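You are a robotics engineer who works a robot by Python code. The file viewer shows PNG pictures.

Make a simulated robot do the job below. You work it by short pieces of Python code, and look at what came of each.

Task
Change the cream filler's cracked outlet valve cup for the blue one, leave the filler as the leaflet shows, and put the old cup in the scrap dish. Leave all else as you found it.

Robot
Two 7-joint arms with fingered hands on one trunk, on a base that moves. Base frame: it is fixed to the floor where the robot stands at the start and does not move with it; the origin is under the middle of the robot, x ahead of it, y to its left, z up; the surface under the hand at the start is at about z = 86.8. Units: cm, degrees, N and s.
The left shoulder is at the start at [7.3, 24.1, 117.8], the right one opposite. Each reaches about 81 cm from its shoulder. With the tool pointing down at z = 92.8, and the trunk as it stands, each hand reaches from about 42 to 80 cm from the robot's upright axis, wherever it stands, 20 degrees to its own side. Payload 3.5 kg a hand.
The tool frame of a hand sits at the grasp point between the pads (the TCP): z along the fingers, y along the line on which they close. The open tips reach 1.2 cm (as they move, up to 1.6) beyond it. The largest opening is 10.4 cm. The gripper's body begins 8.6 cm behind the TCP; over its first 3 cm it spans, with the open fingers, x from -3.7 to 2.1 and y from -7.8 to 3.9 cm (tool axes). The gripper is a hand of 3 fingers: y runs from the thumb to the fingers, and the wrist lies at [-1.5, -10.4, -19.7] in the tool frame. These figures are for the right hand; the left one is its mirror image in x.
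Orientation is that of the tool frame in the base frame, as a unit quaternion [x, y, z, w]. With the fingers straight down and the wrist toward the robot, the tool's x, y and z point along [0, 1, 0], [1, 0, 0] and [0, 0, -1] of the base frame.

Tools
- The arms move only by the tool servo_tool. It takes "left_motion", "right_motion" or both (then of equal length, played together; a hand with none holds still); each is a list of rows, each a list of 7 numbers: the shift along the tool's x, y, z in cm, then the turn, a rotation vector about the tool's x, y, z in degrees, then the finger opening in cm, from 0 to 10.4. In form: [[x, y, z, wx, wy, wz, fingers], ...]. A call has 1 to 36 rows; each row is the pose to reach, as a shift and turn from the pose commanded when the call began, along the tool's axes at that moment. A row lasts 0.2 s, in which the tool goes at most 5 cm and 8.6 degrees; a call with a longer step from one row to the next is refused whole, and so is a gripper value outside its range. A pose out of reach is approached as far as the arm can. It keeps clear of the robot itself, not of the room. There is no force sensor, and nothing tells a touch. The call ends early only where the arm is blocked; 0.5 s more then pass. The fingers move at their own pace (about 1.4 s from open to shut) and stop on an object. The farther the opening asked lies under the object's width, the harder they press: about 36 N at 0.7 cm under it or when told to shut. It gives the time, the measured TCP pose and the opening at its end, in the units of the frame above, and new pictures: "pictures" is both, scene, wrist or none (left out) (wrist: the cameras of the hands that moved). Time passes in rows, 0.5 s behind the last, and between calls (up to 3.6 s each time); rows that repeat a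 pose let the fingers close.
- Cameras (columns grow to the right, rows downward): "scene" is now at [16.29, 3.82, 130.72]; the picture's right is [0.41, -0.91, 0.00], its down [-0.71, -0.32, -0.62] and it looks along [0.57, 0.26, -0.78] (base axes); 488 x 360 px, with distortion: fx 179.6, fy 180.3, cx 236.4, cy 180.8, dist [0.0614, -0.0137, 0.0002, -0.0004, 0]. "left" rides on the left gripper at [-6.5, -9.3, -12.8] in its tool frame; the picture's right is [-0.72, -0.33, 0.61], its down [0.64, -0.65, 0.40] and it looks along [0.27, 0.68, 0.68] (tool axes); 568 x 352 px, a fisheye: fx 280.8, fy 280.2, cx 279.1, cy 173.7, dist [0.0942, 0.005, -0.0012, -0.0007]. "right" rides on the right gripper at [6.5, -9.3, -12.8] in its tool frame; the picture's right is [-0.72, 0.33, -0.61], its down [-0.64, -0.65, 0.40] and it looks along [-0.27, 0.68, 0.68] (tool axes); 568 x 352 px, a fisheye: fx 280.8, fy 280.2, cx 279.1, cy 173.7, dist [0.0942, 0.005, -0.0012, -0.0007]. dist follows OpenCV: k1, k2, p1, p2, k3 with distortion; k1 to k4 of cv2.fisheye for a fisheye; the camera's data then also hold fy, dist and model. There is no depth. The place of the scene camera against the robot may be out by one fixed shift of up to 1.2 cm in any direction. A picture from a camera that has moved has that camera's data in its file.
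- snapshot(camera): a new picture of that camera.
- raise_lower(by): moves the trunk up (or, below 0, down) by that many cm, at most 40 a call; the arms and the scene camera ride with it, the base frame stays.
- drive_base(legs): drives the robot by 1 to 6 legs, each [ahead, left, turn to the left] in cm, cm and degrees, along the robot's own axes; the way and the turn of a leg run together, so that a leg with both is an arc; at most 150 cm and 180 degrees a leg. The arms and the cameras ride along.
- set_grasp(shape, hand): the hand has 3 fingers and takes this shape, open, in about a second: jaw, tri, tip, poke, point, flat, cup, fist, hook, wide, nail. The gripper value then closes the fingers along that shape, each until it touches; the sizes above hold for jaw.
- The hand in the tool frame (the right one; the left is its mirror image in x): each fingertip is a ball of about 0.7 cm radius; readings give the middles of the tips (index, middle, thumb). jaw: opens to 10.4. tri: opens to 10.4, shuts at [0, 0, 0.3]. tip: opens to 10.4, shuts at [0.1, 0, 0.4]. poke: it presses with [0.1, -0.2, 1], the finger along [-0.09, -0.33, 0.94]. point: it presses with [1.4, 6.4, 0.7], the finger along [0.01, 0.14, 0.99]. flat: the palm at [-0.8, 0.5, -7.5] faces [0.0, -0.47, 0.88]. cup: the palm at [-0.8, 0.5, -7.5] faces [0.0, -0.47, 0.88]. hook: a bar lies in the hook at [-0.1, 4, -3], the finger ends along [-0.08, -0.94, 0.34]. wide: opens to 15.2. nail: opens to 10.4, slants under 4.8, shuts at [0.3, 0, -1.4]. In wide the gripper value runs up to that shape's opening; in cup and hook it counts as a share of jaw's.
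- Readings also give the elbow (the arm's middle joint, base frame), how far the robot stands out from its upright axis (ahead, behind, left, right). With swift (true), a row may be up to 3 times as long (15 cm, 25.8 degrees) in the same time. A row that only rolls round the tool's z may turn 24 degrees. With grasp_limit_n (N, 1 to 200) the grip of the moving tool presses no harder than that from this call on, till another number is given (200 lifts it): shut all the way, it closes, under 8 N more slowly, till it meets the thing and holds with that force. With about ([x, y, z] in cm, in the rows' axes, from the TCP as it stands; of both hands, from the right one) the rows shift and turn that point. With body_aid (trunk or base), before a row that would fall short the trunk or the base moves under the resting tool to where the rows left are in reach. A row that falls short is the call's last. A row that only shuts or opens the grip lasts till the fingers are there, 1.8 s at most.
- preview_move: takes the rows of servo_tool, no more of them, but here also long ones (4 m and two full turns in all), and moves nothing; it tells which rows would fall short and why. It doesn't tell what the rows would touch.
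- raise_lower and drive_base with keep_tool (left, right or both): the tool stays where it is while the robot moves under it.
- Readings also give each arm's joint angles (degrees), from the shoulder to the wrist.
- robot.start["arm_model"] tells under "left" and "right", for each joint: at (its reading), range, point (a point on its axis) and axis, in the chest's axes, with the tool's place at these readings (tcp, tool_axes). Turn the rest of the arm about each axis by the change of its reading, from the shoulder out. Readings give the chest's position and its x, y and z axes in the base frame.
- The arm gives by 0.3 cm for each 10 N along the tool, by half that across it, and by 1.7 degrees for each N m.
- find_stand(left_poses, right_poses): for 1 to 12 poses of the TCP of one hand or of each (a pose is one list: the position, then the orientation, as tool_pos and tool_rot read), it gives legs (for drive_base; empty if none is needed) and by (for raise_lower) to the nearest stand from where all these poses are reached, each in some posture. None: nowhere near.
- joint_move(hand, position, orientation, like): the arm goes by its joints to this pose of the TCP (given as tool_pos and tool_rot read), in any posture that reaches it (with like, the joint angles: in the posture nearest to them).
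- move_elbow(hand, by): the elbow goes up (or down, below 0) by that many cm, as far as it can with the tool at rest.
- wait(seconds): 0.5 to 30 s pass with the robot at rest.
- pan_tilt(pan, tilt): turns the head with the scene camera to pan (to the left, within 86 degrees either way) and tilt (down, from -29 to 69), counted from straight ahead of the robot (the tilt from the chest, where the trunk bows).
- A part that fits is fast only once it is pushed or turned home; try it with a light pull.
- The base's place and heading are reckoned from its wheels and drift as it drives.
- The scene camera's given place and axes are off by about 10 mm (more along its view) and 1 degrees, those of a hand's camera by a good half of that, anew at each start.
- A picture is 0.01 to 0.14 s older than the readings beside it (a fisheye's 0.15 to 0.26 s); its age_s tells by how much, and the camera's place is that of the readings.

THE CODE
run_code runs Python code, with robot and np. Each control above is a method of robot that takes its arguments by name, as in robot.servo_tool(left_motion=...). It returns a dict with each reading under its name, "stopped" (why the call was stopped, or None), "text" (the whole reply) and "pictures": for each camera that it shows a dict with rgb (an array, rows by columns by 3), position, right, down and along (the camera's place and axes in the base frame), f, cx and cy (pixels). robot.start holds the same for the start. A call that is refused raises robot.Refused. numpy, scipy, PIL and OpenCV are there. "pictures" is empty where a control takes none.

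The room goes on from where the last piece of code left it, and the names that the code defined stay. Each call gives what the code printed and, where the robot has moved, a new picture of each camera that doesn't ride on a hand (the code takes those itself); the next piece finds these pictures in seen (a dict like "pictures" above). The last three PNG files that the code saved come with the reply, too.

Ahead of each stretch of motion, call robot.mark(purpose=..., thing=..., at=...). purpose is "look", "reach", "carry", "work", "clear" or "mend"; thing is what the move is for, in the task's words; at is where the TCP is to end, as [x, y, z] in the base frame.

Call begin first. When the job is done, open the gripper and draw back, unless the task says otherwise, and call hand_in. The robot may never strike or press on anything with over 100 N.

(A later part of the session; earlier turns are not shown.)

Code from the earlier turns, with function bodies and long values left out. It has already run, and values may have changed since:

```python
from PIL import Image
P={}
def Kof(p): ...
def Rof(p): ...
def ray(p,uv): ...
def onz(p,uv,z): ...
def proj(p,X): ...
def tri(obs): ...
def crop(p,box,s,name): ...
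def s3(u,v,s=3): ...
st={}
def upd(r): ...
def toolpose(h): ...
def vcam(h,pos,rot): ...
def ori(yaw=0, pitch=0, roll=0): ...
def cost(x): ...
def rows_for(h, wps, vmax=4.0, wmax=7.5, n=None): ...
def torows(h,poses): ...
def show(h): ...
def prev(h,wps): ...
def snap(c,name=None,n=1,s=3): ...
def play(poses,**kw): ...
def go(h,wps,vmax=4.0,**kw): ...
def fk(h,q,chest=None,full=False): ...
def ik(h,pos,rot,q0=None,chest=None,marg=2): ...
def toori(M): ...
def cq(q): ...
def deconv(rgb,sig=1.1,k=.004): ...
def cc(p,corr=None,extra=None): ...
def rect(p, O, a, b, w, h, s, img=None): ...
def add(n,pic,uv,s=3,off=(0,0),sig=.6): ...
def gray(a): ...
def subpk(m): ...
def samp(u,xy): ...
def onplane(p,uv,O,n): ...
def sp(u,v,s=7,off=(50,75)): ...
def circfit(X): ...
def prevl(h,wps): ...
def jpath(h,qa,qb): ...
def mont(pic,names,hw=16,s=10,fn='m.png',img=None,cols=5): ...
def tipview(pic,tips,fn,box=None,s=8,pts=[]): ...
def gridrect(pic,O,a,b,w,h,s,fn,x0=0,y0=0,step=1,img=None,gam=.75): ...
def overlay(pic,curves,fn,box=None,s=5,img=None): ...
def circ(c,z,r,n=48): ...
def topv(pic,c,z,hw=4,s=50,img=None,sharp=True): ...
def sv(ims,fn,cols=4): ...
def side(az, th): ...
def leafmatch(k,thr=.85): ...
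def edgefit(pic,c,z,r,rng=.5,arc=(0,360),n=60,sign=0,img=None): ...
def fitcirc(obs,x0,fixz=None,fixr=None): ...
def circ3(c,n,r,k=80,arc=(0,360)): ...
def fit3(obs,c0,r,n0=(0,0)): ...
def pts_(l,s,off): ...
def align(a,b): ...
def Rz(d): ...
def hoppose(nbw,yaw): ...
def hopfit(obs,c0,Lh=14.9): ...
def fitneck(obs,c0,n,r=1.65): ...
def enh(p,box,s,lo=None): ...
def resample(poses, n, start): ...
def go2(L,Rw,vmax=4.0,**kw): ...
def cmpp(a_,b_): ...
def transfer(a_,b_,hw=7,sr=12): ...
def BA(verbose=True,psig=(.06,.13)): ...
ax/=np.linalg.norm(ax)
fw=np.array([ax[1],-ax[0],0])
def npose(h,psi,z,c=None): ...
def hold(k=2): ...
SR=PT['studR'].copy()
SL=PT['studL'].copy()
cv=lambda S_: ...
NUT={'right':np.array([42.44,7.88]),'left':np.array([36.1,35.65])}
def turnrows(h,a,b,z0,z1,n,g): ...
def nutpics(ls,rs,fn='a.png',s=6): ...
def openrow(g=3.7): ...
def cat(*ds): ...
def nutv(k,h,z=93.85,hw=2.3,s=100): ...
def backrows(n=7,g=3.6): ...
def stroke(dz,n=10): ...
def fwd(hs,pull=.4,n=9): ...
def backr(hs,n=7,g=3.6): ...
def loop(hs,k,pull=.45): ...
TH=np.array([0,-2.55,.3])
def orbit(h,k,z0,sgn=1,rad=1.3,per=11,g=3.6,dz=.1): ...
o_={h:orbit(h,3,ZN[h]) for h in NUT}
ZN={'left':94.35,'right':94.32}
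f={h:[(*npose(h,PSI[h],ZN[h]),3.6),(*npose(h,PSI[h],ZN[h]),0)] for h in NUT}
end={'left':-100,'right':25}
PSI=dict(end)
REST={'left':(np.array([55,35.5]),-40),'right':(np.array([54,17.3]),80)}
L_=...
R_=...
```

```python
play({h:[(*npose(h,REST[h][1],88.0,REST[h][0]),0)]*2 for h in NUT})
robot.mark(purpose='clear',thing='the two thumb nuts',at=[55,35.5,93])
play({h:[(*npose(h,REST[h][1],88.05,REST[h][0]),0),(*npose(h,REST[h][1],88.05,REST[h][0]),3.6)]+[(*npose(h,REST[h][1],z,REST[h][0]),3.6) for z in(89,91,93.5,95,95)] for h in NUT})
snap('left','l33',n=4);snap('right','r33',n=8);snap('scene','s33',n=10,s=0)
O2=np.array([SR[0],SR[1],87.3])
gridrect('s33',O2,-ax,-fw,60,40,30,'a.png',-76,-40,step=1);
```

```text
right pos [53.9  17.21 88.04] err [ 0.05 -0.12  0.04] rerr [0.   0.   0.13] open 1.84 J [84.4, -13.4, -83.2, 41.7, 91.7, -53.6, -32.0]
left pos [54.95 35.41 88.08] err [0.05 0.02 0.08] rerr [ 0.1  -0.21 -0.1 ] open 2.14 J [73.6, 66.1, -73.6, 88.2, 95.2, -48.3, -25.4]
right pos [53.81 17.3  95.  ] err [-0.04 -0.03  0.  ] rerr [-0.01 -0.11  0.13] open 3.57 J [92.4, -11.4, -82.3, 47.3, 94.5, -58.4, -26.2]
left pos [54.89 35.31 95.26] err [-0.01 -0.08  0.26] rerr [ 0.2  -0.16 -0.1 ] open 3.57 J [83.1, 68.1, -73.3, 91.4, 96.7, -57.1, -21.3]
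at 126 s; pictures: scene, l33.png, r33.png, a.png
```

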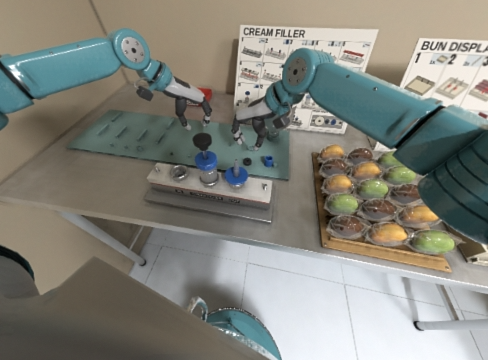

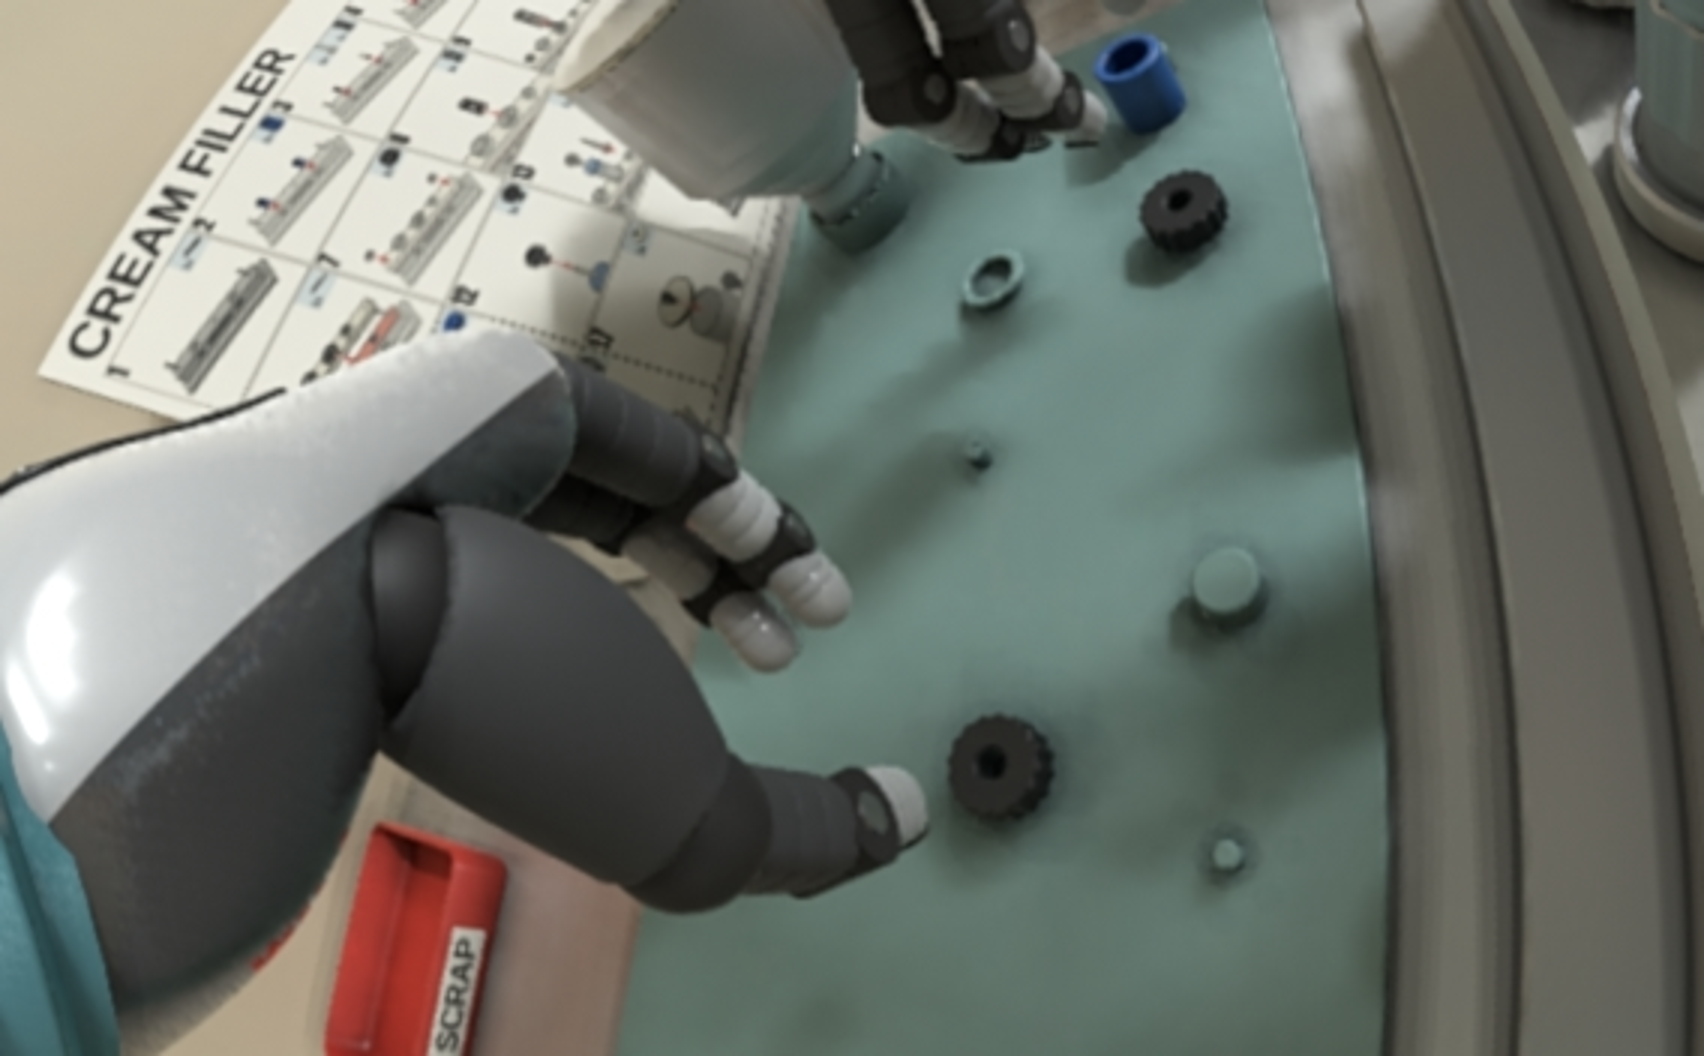

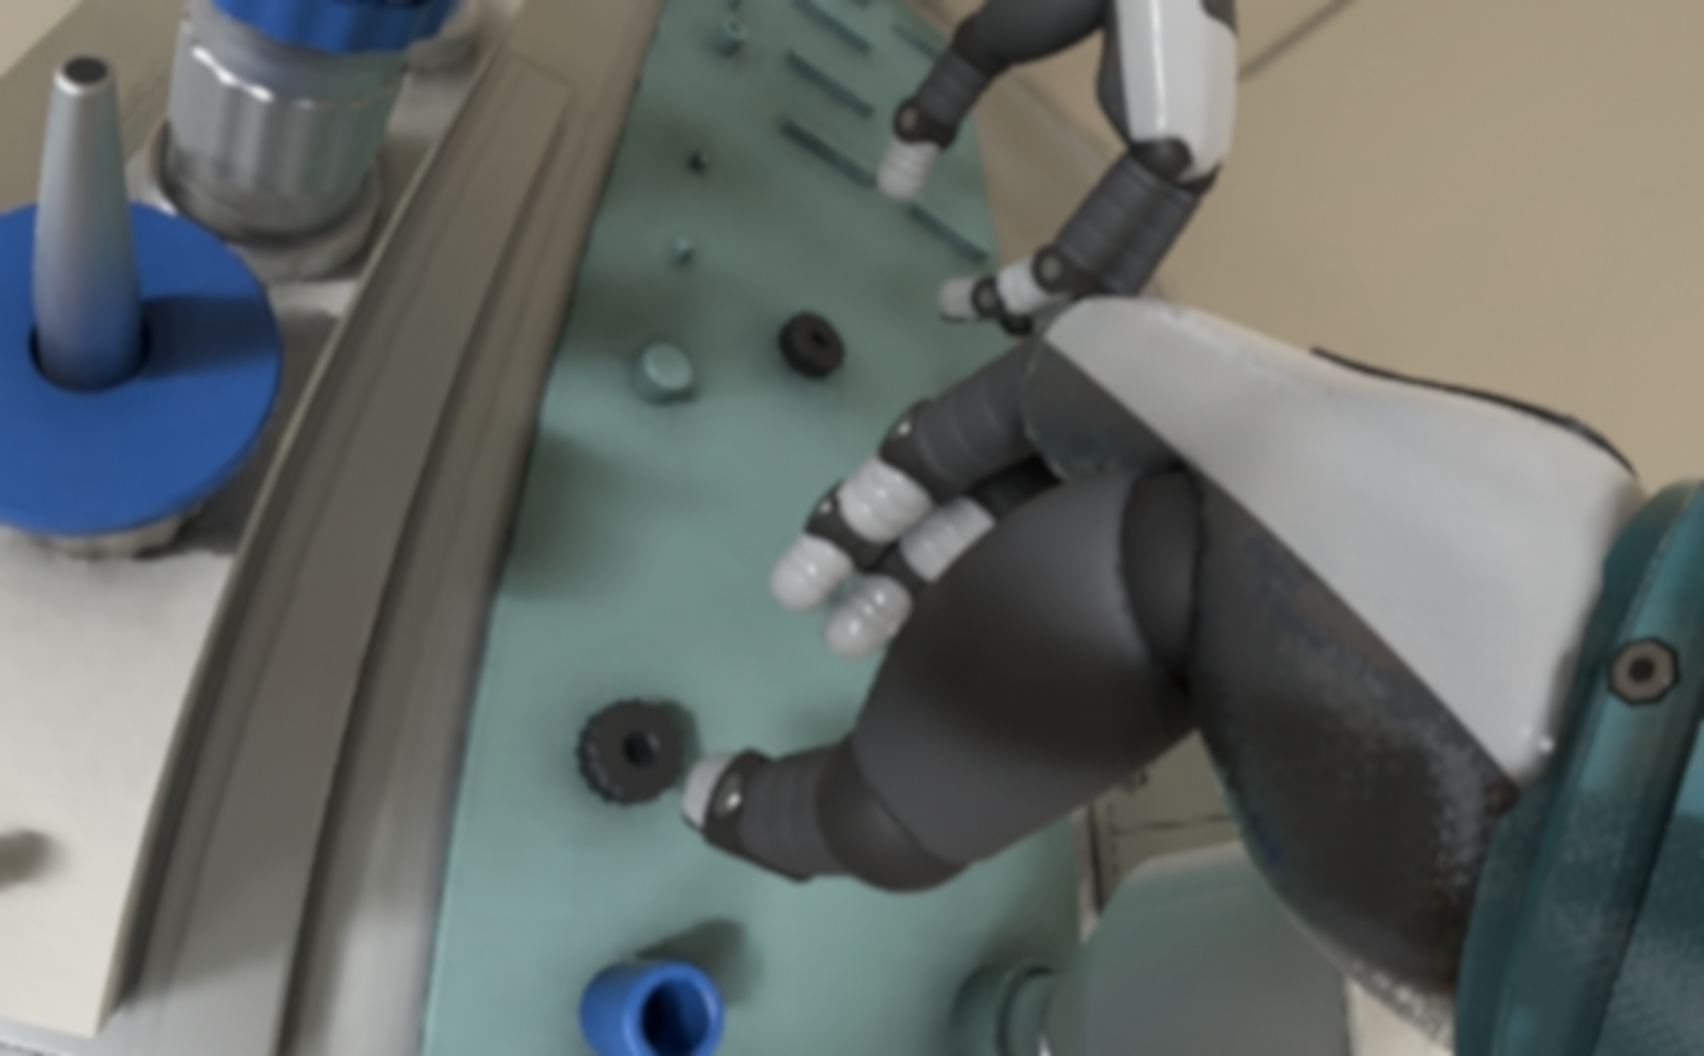

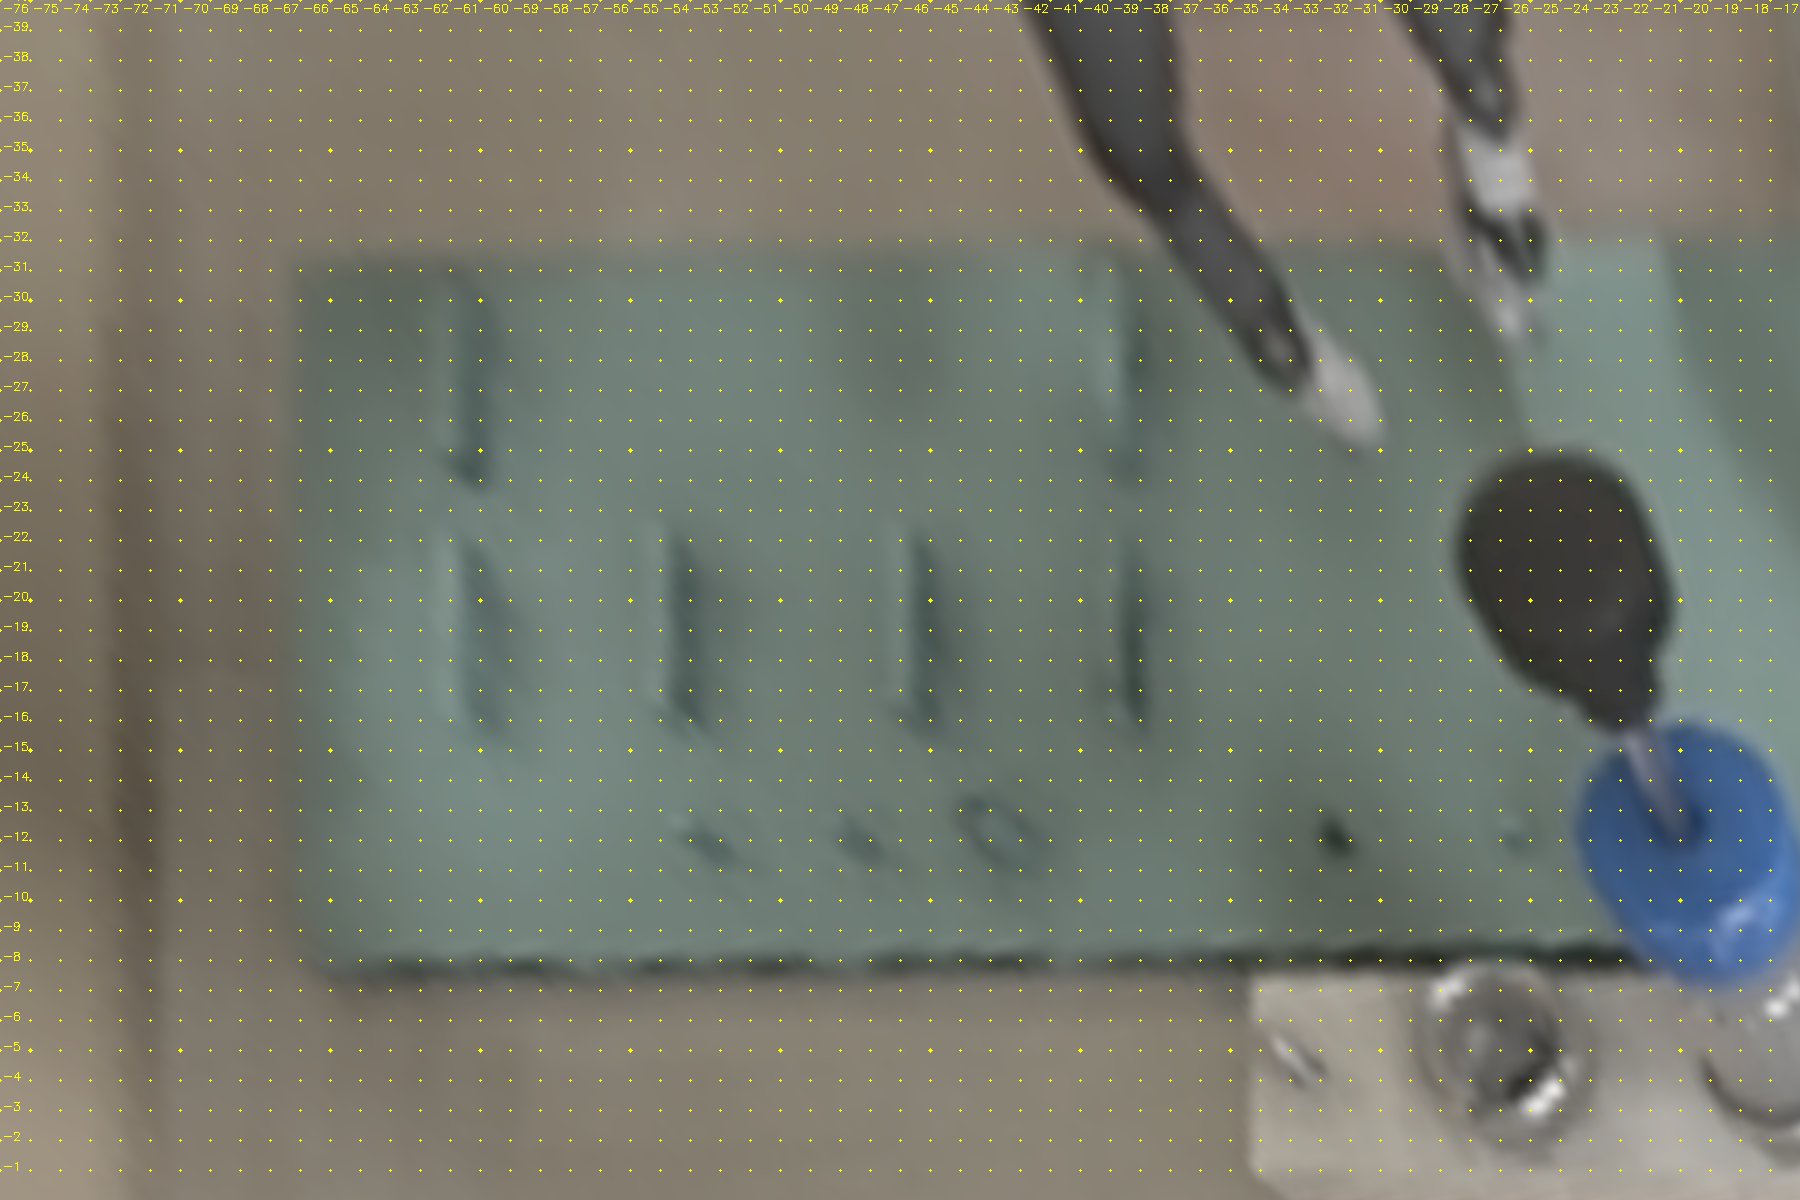

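```python
ax=SL-SR;ax[2]=0;print(np.linalg.norm(ax));ax/=np.linalg.norm(ax);fw=np.array([ax[1],-ax[0],0]);YAW=np.degrees(np.arctan2(fw[1],fw[0]));print(YAW)
def UV(u,v,z): return np.array([SR[0],SR[1],z])+u*ax+v*fw
def toUV(X): d=np.array(X)-SR;return np.array([d@ax,d@fw,X[2]])
PU=UV(14.22,0,100);print(PU)
for k in('r16','r6','l16'):
    print(k,[fitcirc([(k,edgefit(k,PU,100.4,2.2,rng=.5,arc=(-40,120) if k[0]=='r' else (-120,60)))],[39.3,21.8,100.4,2.2],fixz=z)[0] for z in(100.2,100.6)])
cv=[circ(PU,100.4,2.2),circ(PU,98.9,2.2),circ(PU,105.6,1.6),circ(PU,104.6,1.9),circ(PU,93.6,2.3)]
a_=overlay('r16',cv,None,(0,0,160,160),6);b_=overlay('l16',cv,None,(240,0,400,160),6)
Image.fromarray(np.hstack([a_,b_])).save('a.png')
overlay('s33',cv,'b.png',(175,120,245,195),12);
for th in(25,-25):
    r_=side(YAW-180,th);g=np.array([PU[0],PU[1],100.]);c_=vcam('left',g,r_);print(th,c_['position'],proj(c_,[UV(28.45,0,92.5),UV(0,0,92.5),UV(30,-2.9,92.5)]))
    for pos in(g,g+[0,0,5],UV(49.5,1,101),UV(49.5,1,96),UV(50,19.1,96.8)):
        q,er=ik('left',pos,r_);p,M,js=fk('left',q,full=True);print('  ',pos,'%.2f'%er,q.round(0),js[3])
```

```text
28.450209162935636
12.954766662670503
[ 39.29  21.78 100.  ]
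r16 [array([ 39.29,  21.72, 100.4 ,   2.43]), array([ 39.07,  21.35, 100.4 ,   2.35])]
r6 [array([ 39.38,  21.83, 100.4 ,   2.46]), array([ 39.29,  21.37, 100.4 ,   2.41])]
l16 [array([ 39.26,  21.79, 100.4 ,   2.55]), array([ 38.97,  22.42, 100.4 ,   2.47])]
25 [ 36.76  30.68 114.38] [[387.98 454.44]
 [256.65 164.04]
 [440.63 454.64]]
   [ 39.29  21.78 100.  ] 0.00 [ 84.  63. -70. 104. 125. -80. -29.] [ 23.41  49.71 113.79]
   [ 39.29  21.78 105.  ] 0.00 [ 89.  62. -68. 103. 128. -85. -25.] [ 24.02  49.48 115.4 ]
   [ 32.35  56.39 101.  ] 0.01 [ 136.   74. -144.   51.  140. -113.  -93.] [ 16.66  52.75 121.11]
   [32.35 56.39 96.  ] 0.01 [  97.   78.  -97.   50.  128. -113.  -92.] [ 16.49  53.07 116.45]
   [49.88 60.93 96.8 ] 7.55 [  98.   51.  -80.   11.  104. -107. -104.] [ 28.78  45.72 117.34]
-25 [ 26.19  28.25 108.89] [[482.54 413.54]
 [297.46 126.18]
 [541.53 420.  ]]
   [ 39.29  21.78 100.  ] 0.55 [ 86.  81. -73. 142.  83. -52. -22.] [ 14.93  53.5  116.34]
   [ 39.29  21.78 105.  ] 0.05 [ 92.  80. -66. 142.  91. -60. -20.] [ 15.47  53.37 117.32]
   [ 32.35  56.39 101.  ] 0.00 [ 105.  113.  -88.   94.  129.  -80. -106.] [ -1.83  52.94 116.28]
   [32.35 56.39 96.  ] 0.00 [ 105.  114.  -98.   94.  129.  -73. -113.] [ -1.98  52.88 115.79]
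   [49.88 60.93 96.8 ] 0.00 [  78.   72.  -59.   41.  120.  -86. -119.] [ 18.86  52.1  114.47]
at 126 s; pictures: a.png, b.png
```

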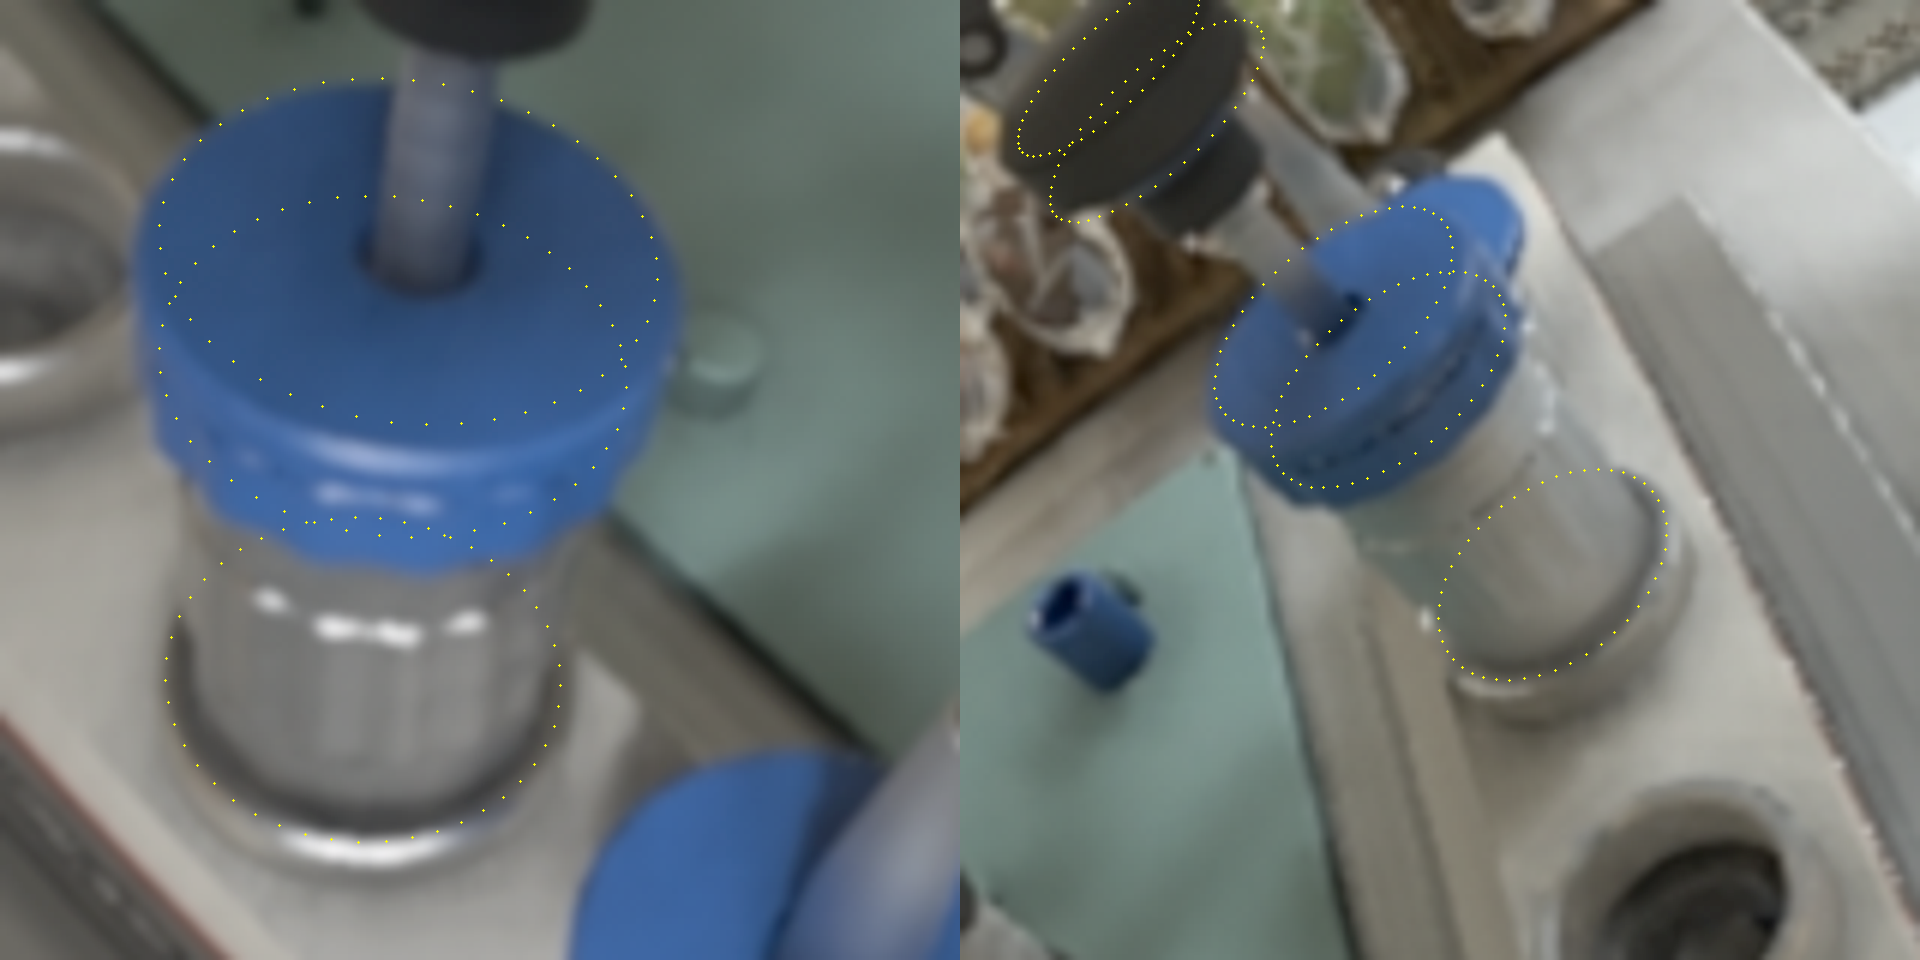

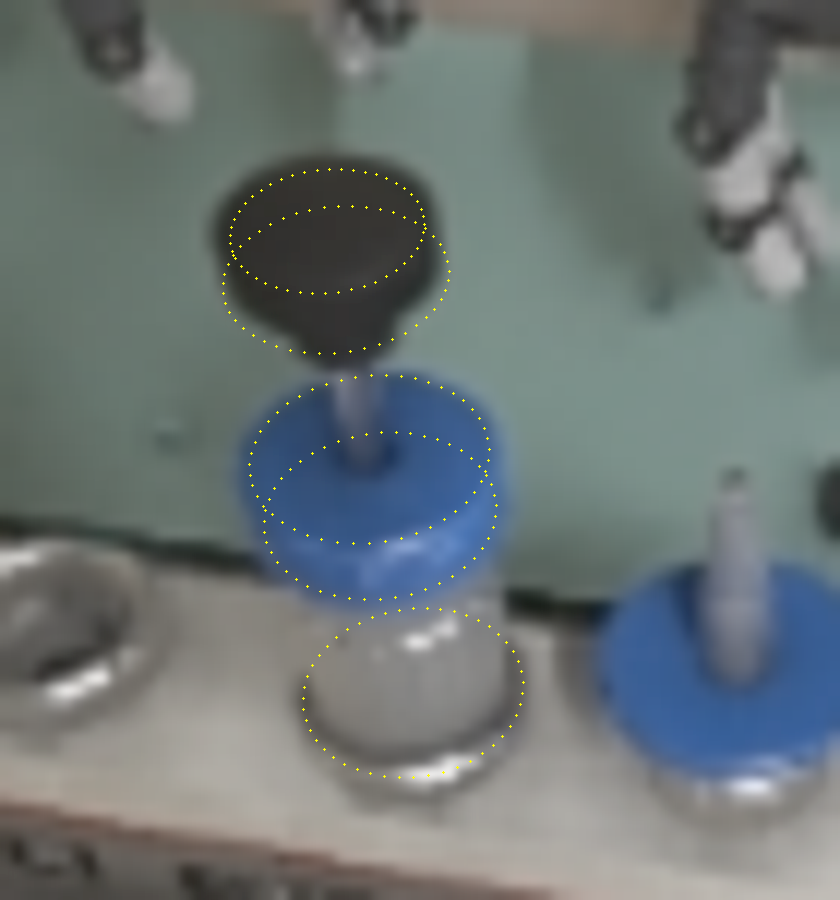

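```python
Rc=side(YAW-180,-12);PU=np.array([39.29,21.76,99.45])
CG=PU-Rc.apply([.2,0,.38]);zt=Rc.as_matrix()[:,2];print(CG)
robot.mark(purpose='reach',thing="cover, by the pump's cap",at=CG.tolist())
L_=[([50,31,107],ori(-60),6.5),(CG+[0,0,9],Rc,6.6),(CG+[0,0,3],Rc,6.6,2.5),(CG,Rc,6.4,1.2)]+hold(2)
R_=[([52,6,98],ori(70),4),([48,1.5,96.5],ori(62),4,1)]
prev('left',L_+[(CG+[0,0,5],None,None),(UV(49.5,1,101),None,None),(UV(49.5,1,96),None,None)])
go2(L_,R_)
snap('left','l34',n=6);snap('right','r34',n=10);snap('scene','s34',n=8,s=0);crop(P['s34'],(120,90,300,230),8,'a.png')
```

```text
[39.02 21.7  99.78]
every row is in reach
left fingertips at the last pose, as now bent (base frame): [[32.5, 53.8, 95.5], [34.1, 54.2, 95.9], [31.9, 58.9, 95.8]]
left pos [39.09 21.75 99.76] err [ 0.07  0.05 -0.02] rerr [ 0.04 -0.13 -0.02] open 6.45 J [82.0, 77.1, -67.3, 134.6, 95.3, -58.6, -25.0]
right pos [48.    1.47 96.38] err [ 0.   -0.03 -0.12] rerr [0.11 0.44 0.12] open 3.9 J [95.6, 26.7, -88.6, 103.9, 76.6, -55.1, 18.5]
at 130 s; pictures: scene, l34.png, r34.png, a.png
```

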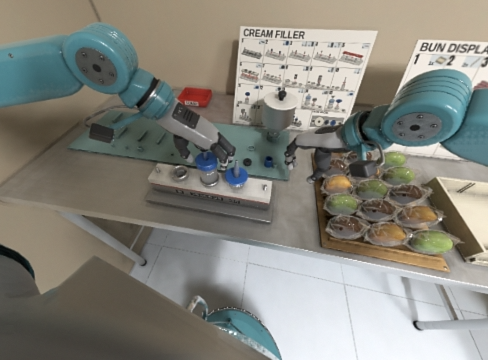

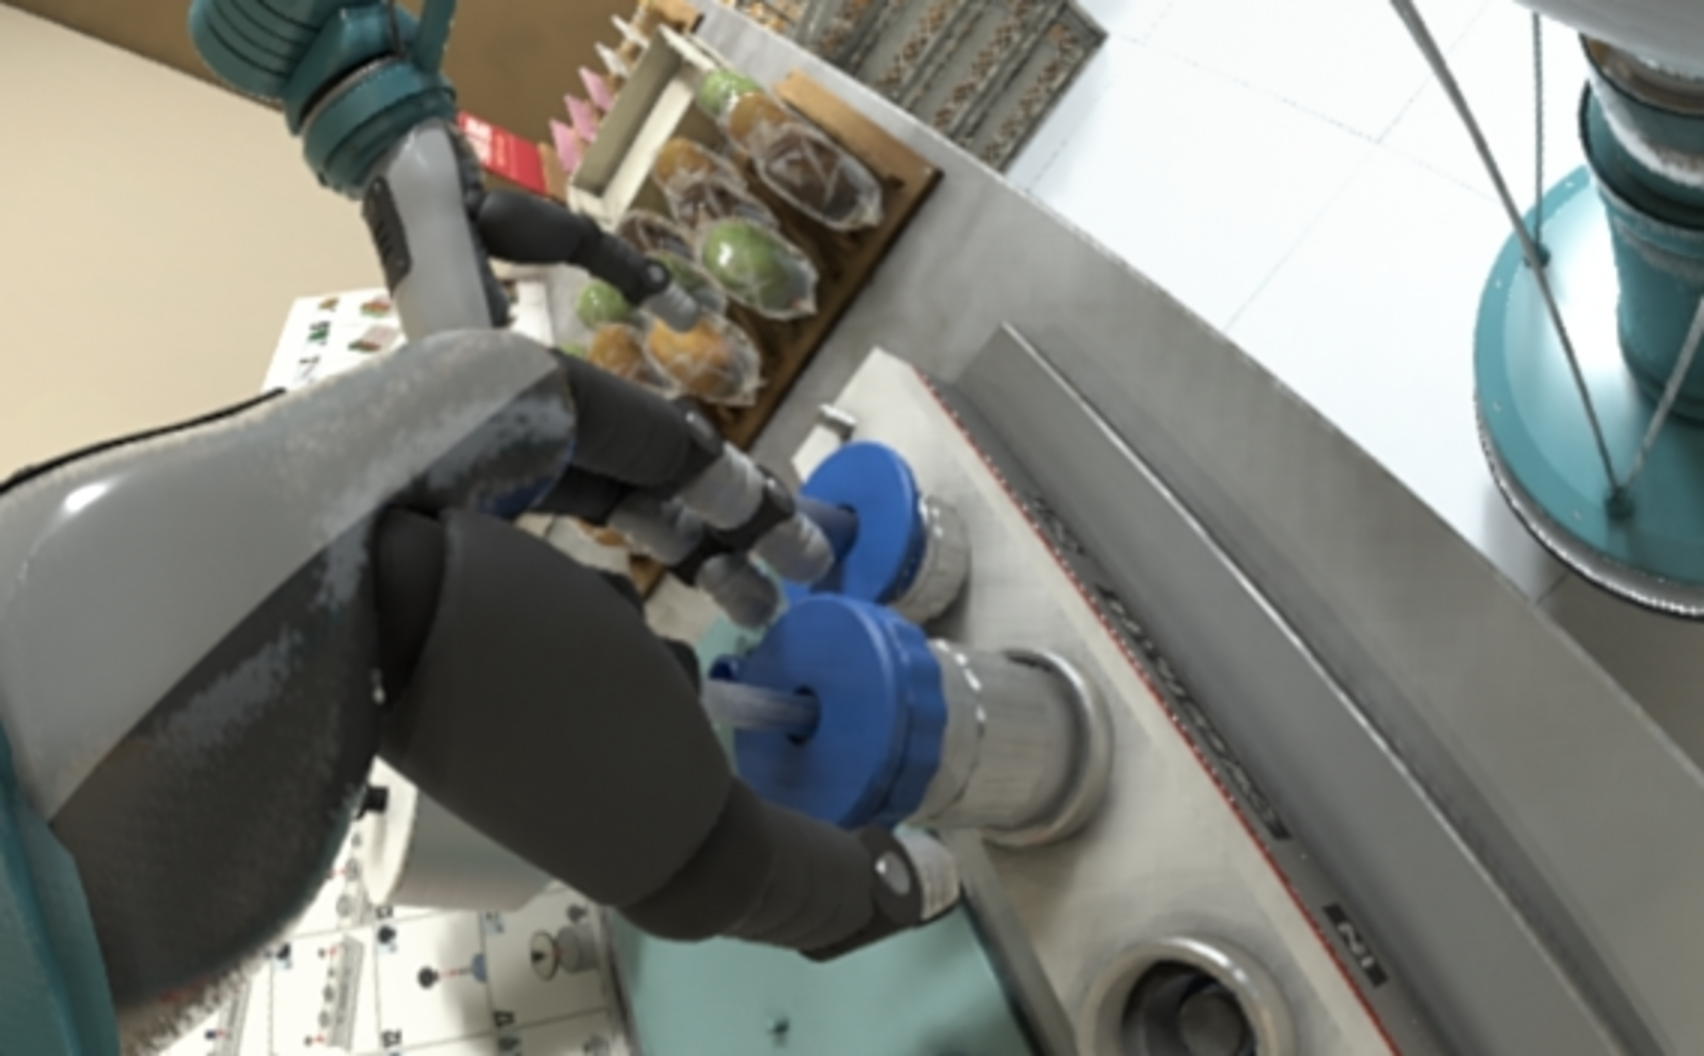

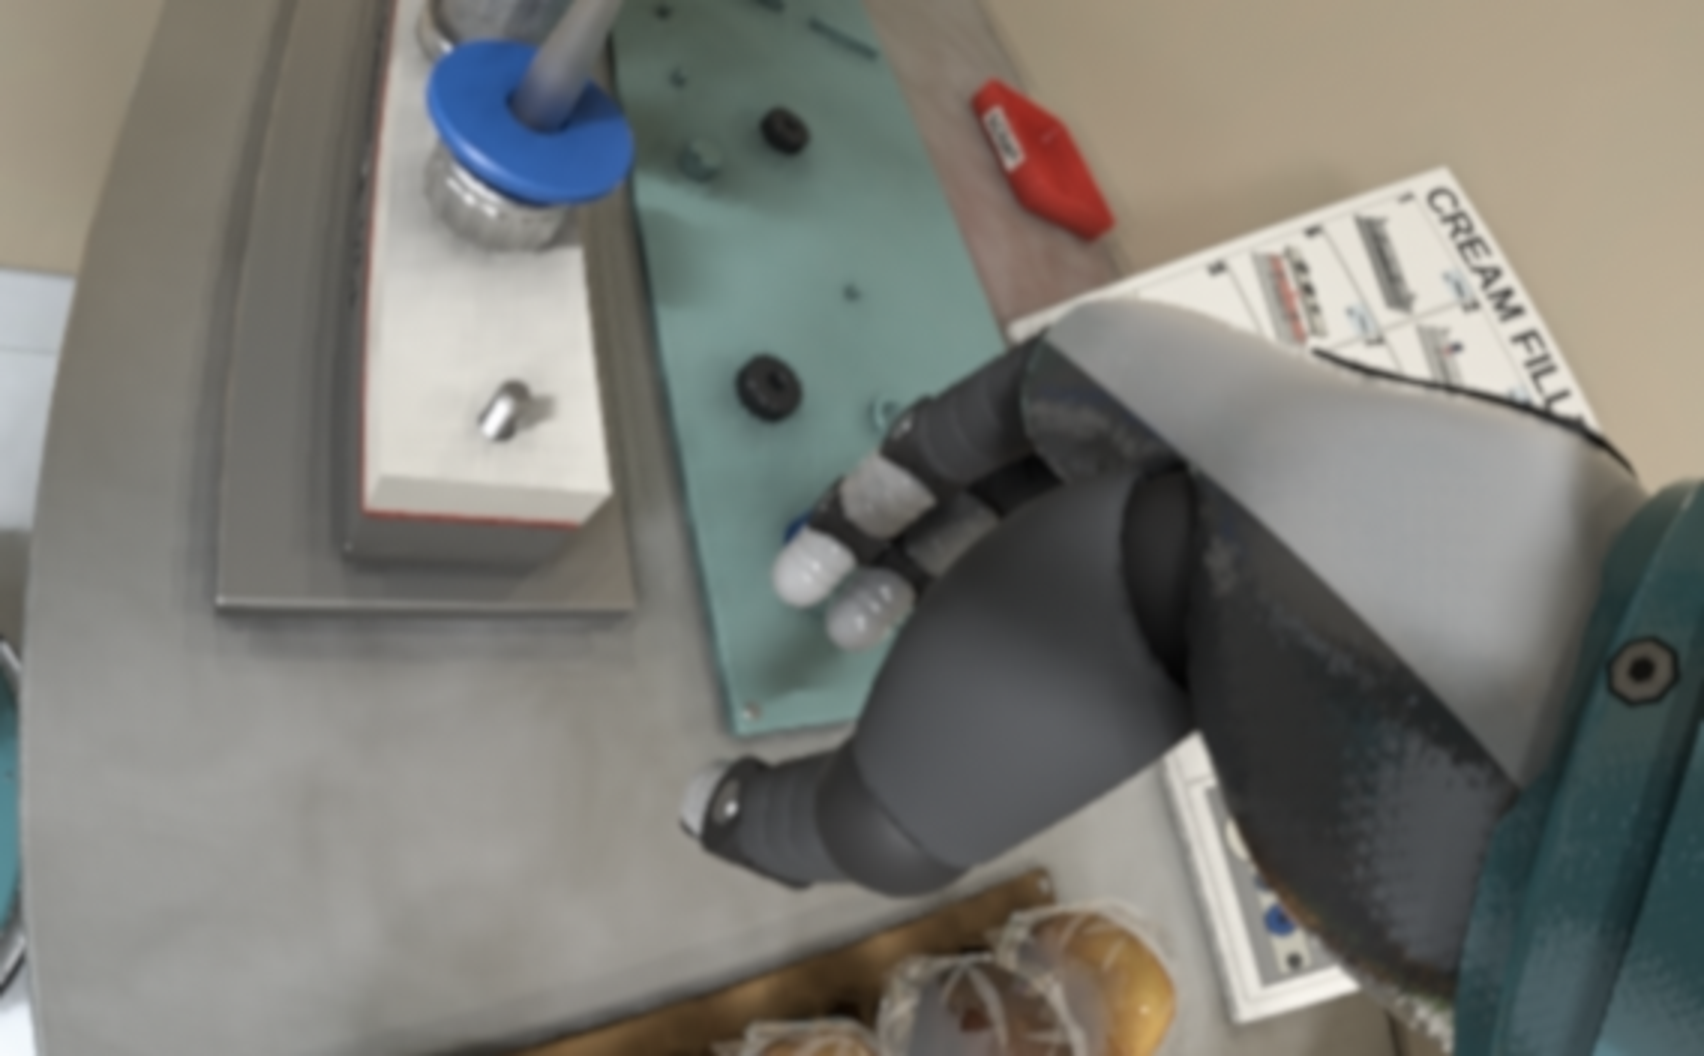

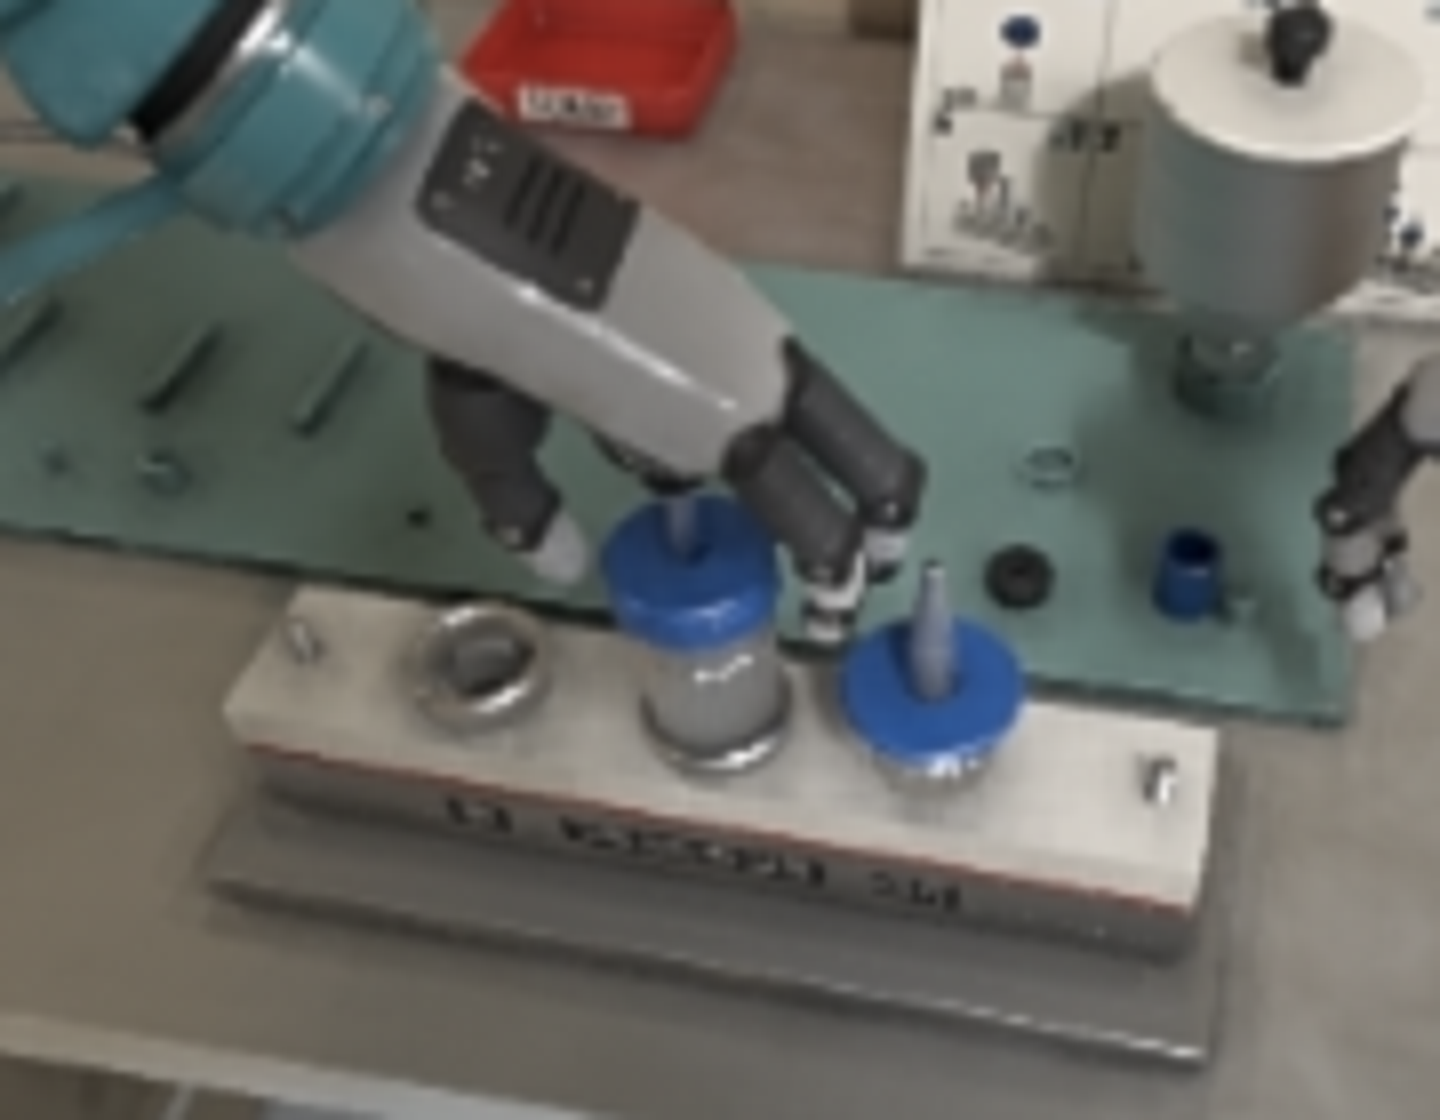

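```python
CG=CG+[0,0,-.12]
go('left',[(CG,None,None),(None,None,0)],grasp_limit_n=24);print(st['left_fingertips'])
snap('left','lc0',n=8,s=0);snap('right','rc0',n=12,s=0);snap('scene','sc0',n=8,s=0)
robot.mark(purpose='carry',thing='cover with pump and nozzle, off its studs',at=UV(49.5,1,95.6).tolist())
go('left',[(CG+[0,0,1.0],None,None,.25)]+hold(1));print(st['left_fingertips'])
snap('left','lc1',n=8,s=0);snap('right','rc1',n=12,s=0);snap('scene','sc1',n=8,s=0)
def pair(a_,b_,box,s,fn): Image.fromarray(np.hstack([overlay(k,[],None,box,s) for k in(a_,b_)])).save(fn)
pair('lc0','lc1',(220,90,490,352),3.5,'a.png');pair('rc0','rc1',(60,0,230,220),5,'b.png');crop(P['sc1'],(120,120,300,230),9,'c.png')
```

```text
left pos [39.14 21.67 99.61] err [ 0.12 -0.03 -0.05] rerr [ 0.02 -0.02  0.1 ] open 3.85 J [81.8, 77.1, -67.4, 134.5, 95.1, -58.4, -25.0]
[[-0.62, 2.48, 0.39], [1.05, 2.53, 0.36], [-0.1, -3.12, 0.27]]
left pos [ 39.12  21.65 100.72] err [ 0.1  -0.05  0.06] rerr [ 0.03 -0.01 -0.02] open 3.79 J [83.1, 76.9, -66.1, 134.6, 96.8, -60.2, -24.5]
[[-0.78, 2.5, 0.34], [1.05, 2.53, 0.36], [-0.1, -3.12, 0.27]]
at 133 s; pictures: scene, a.png, b.png, c.png
```

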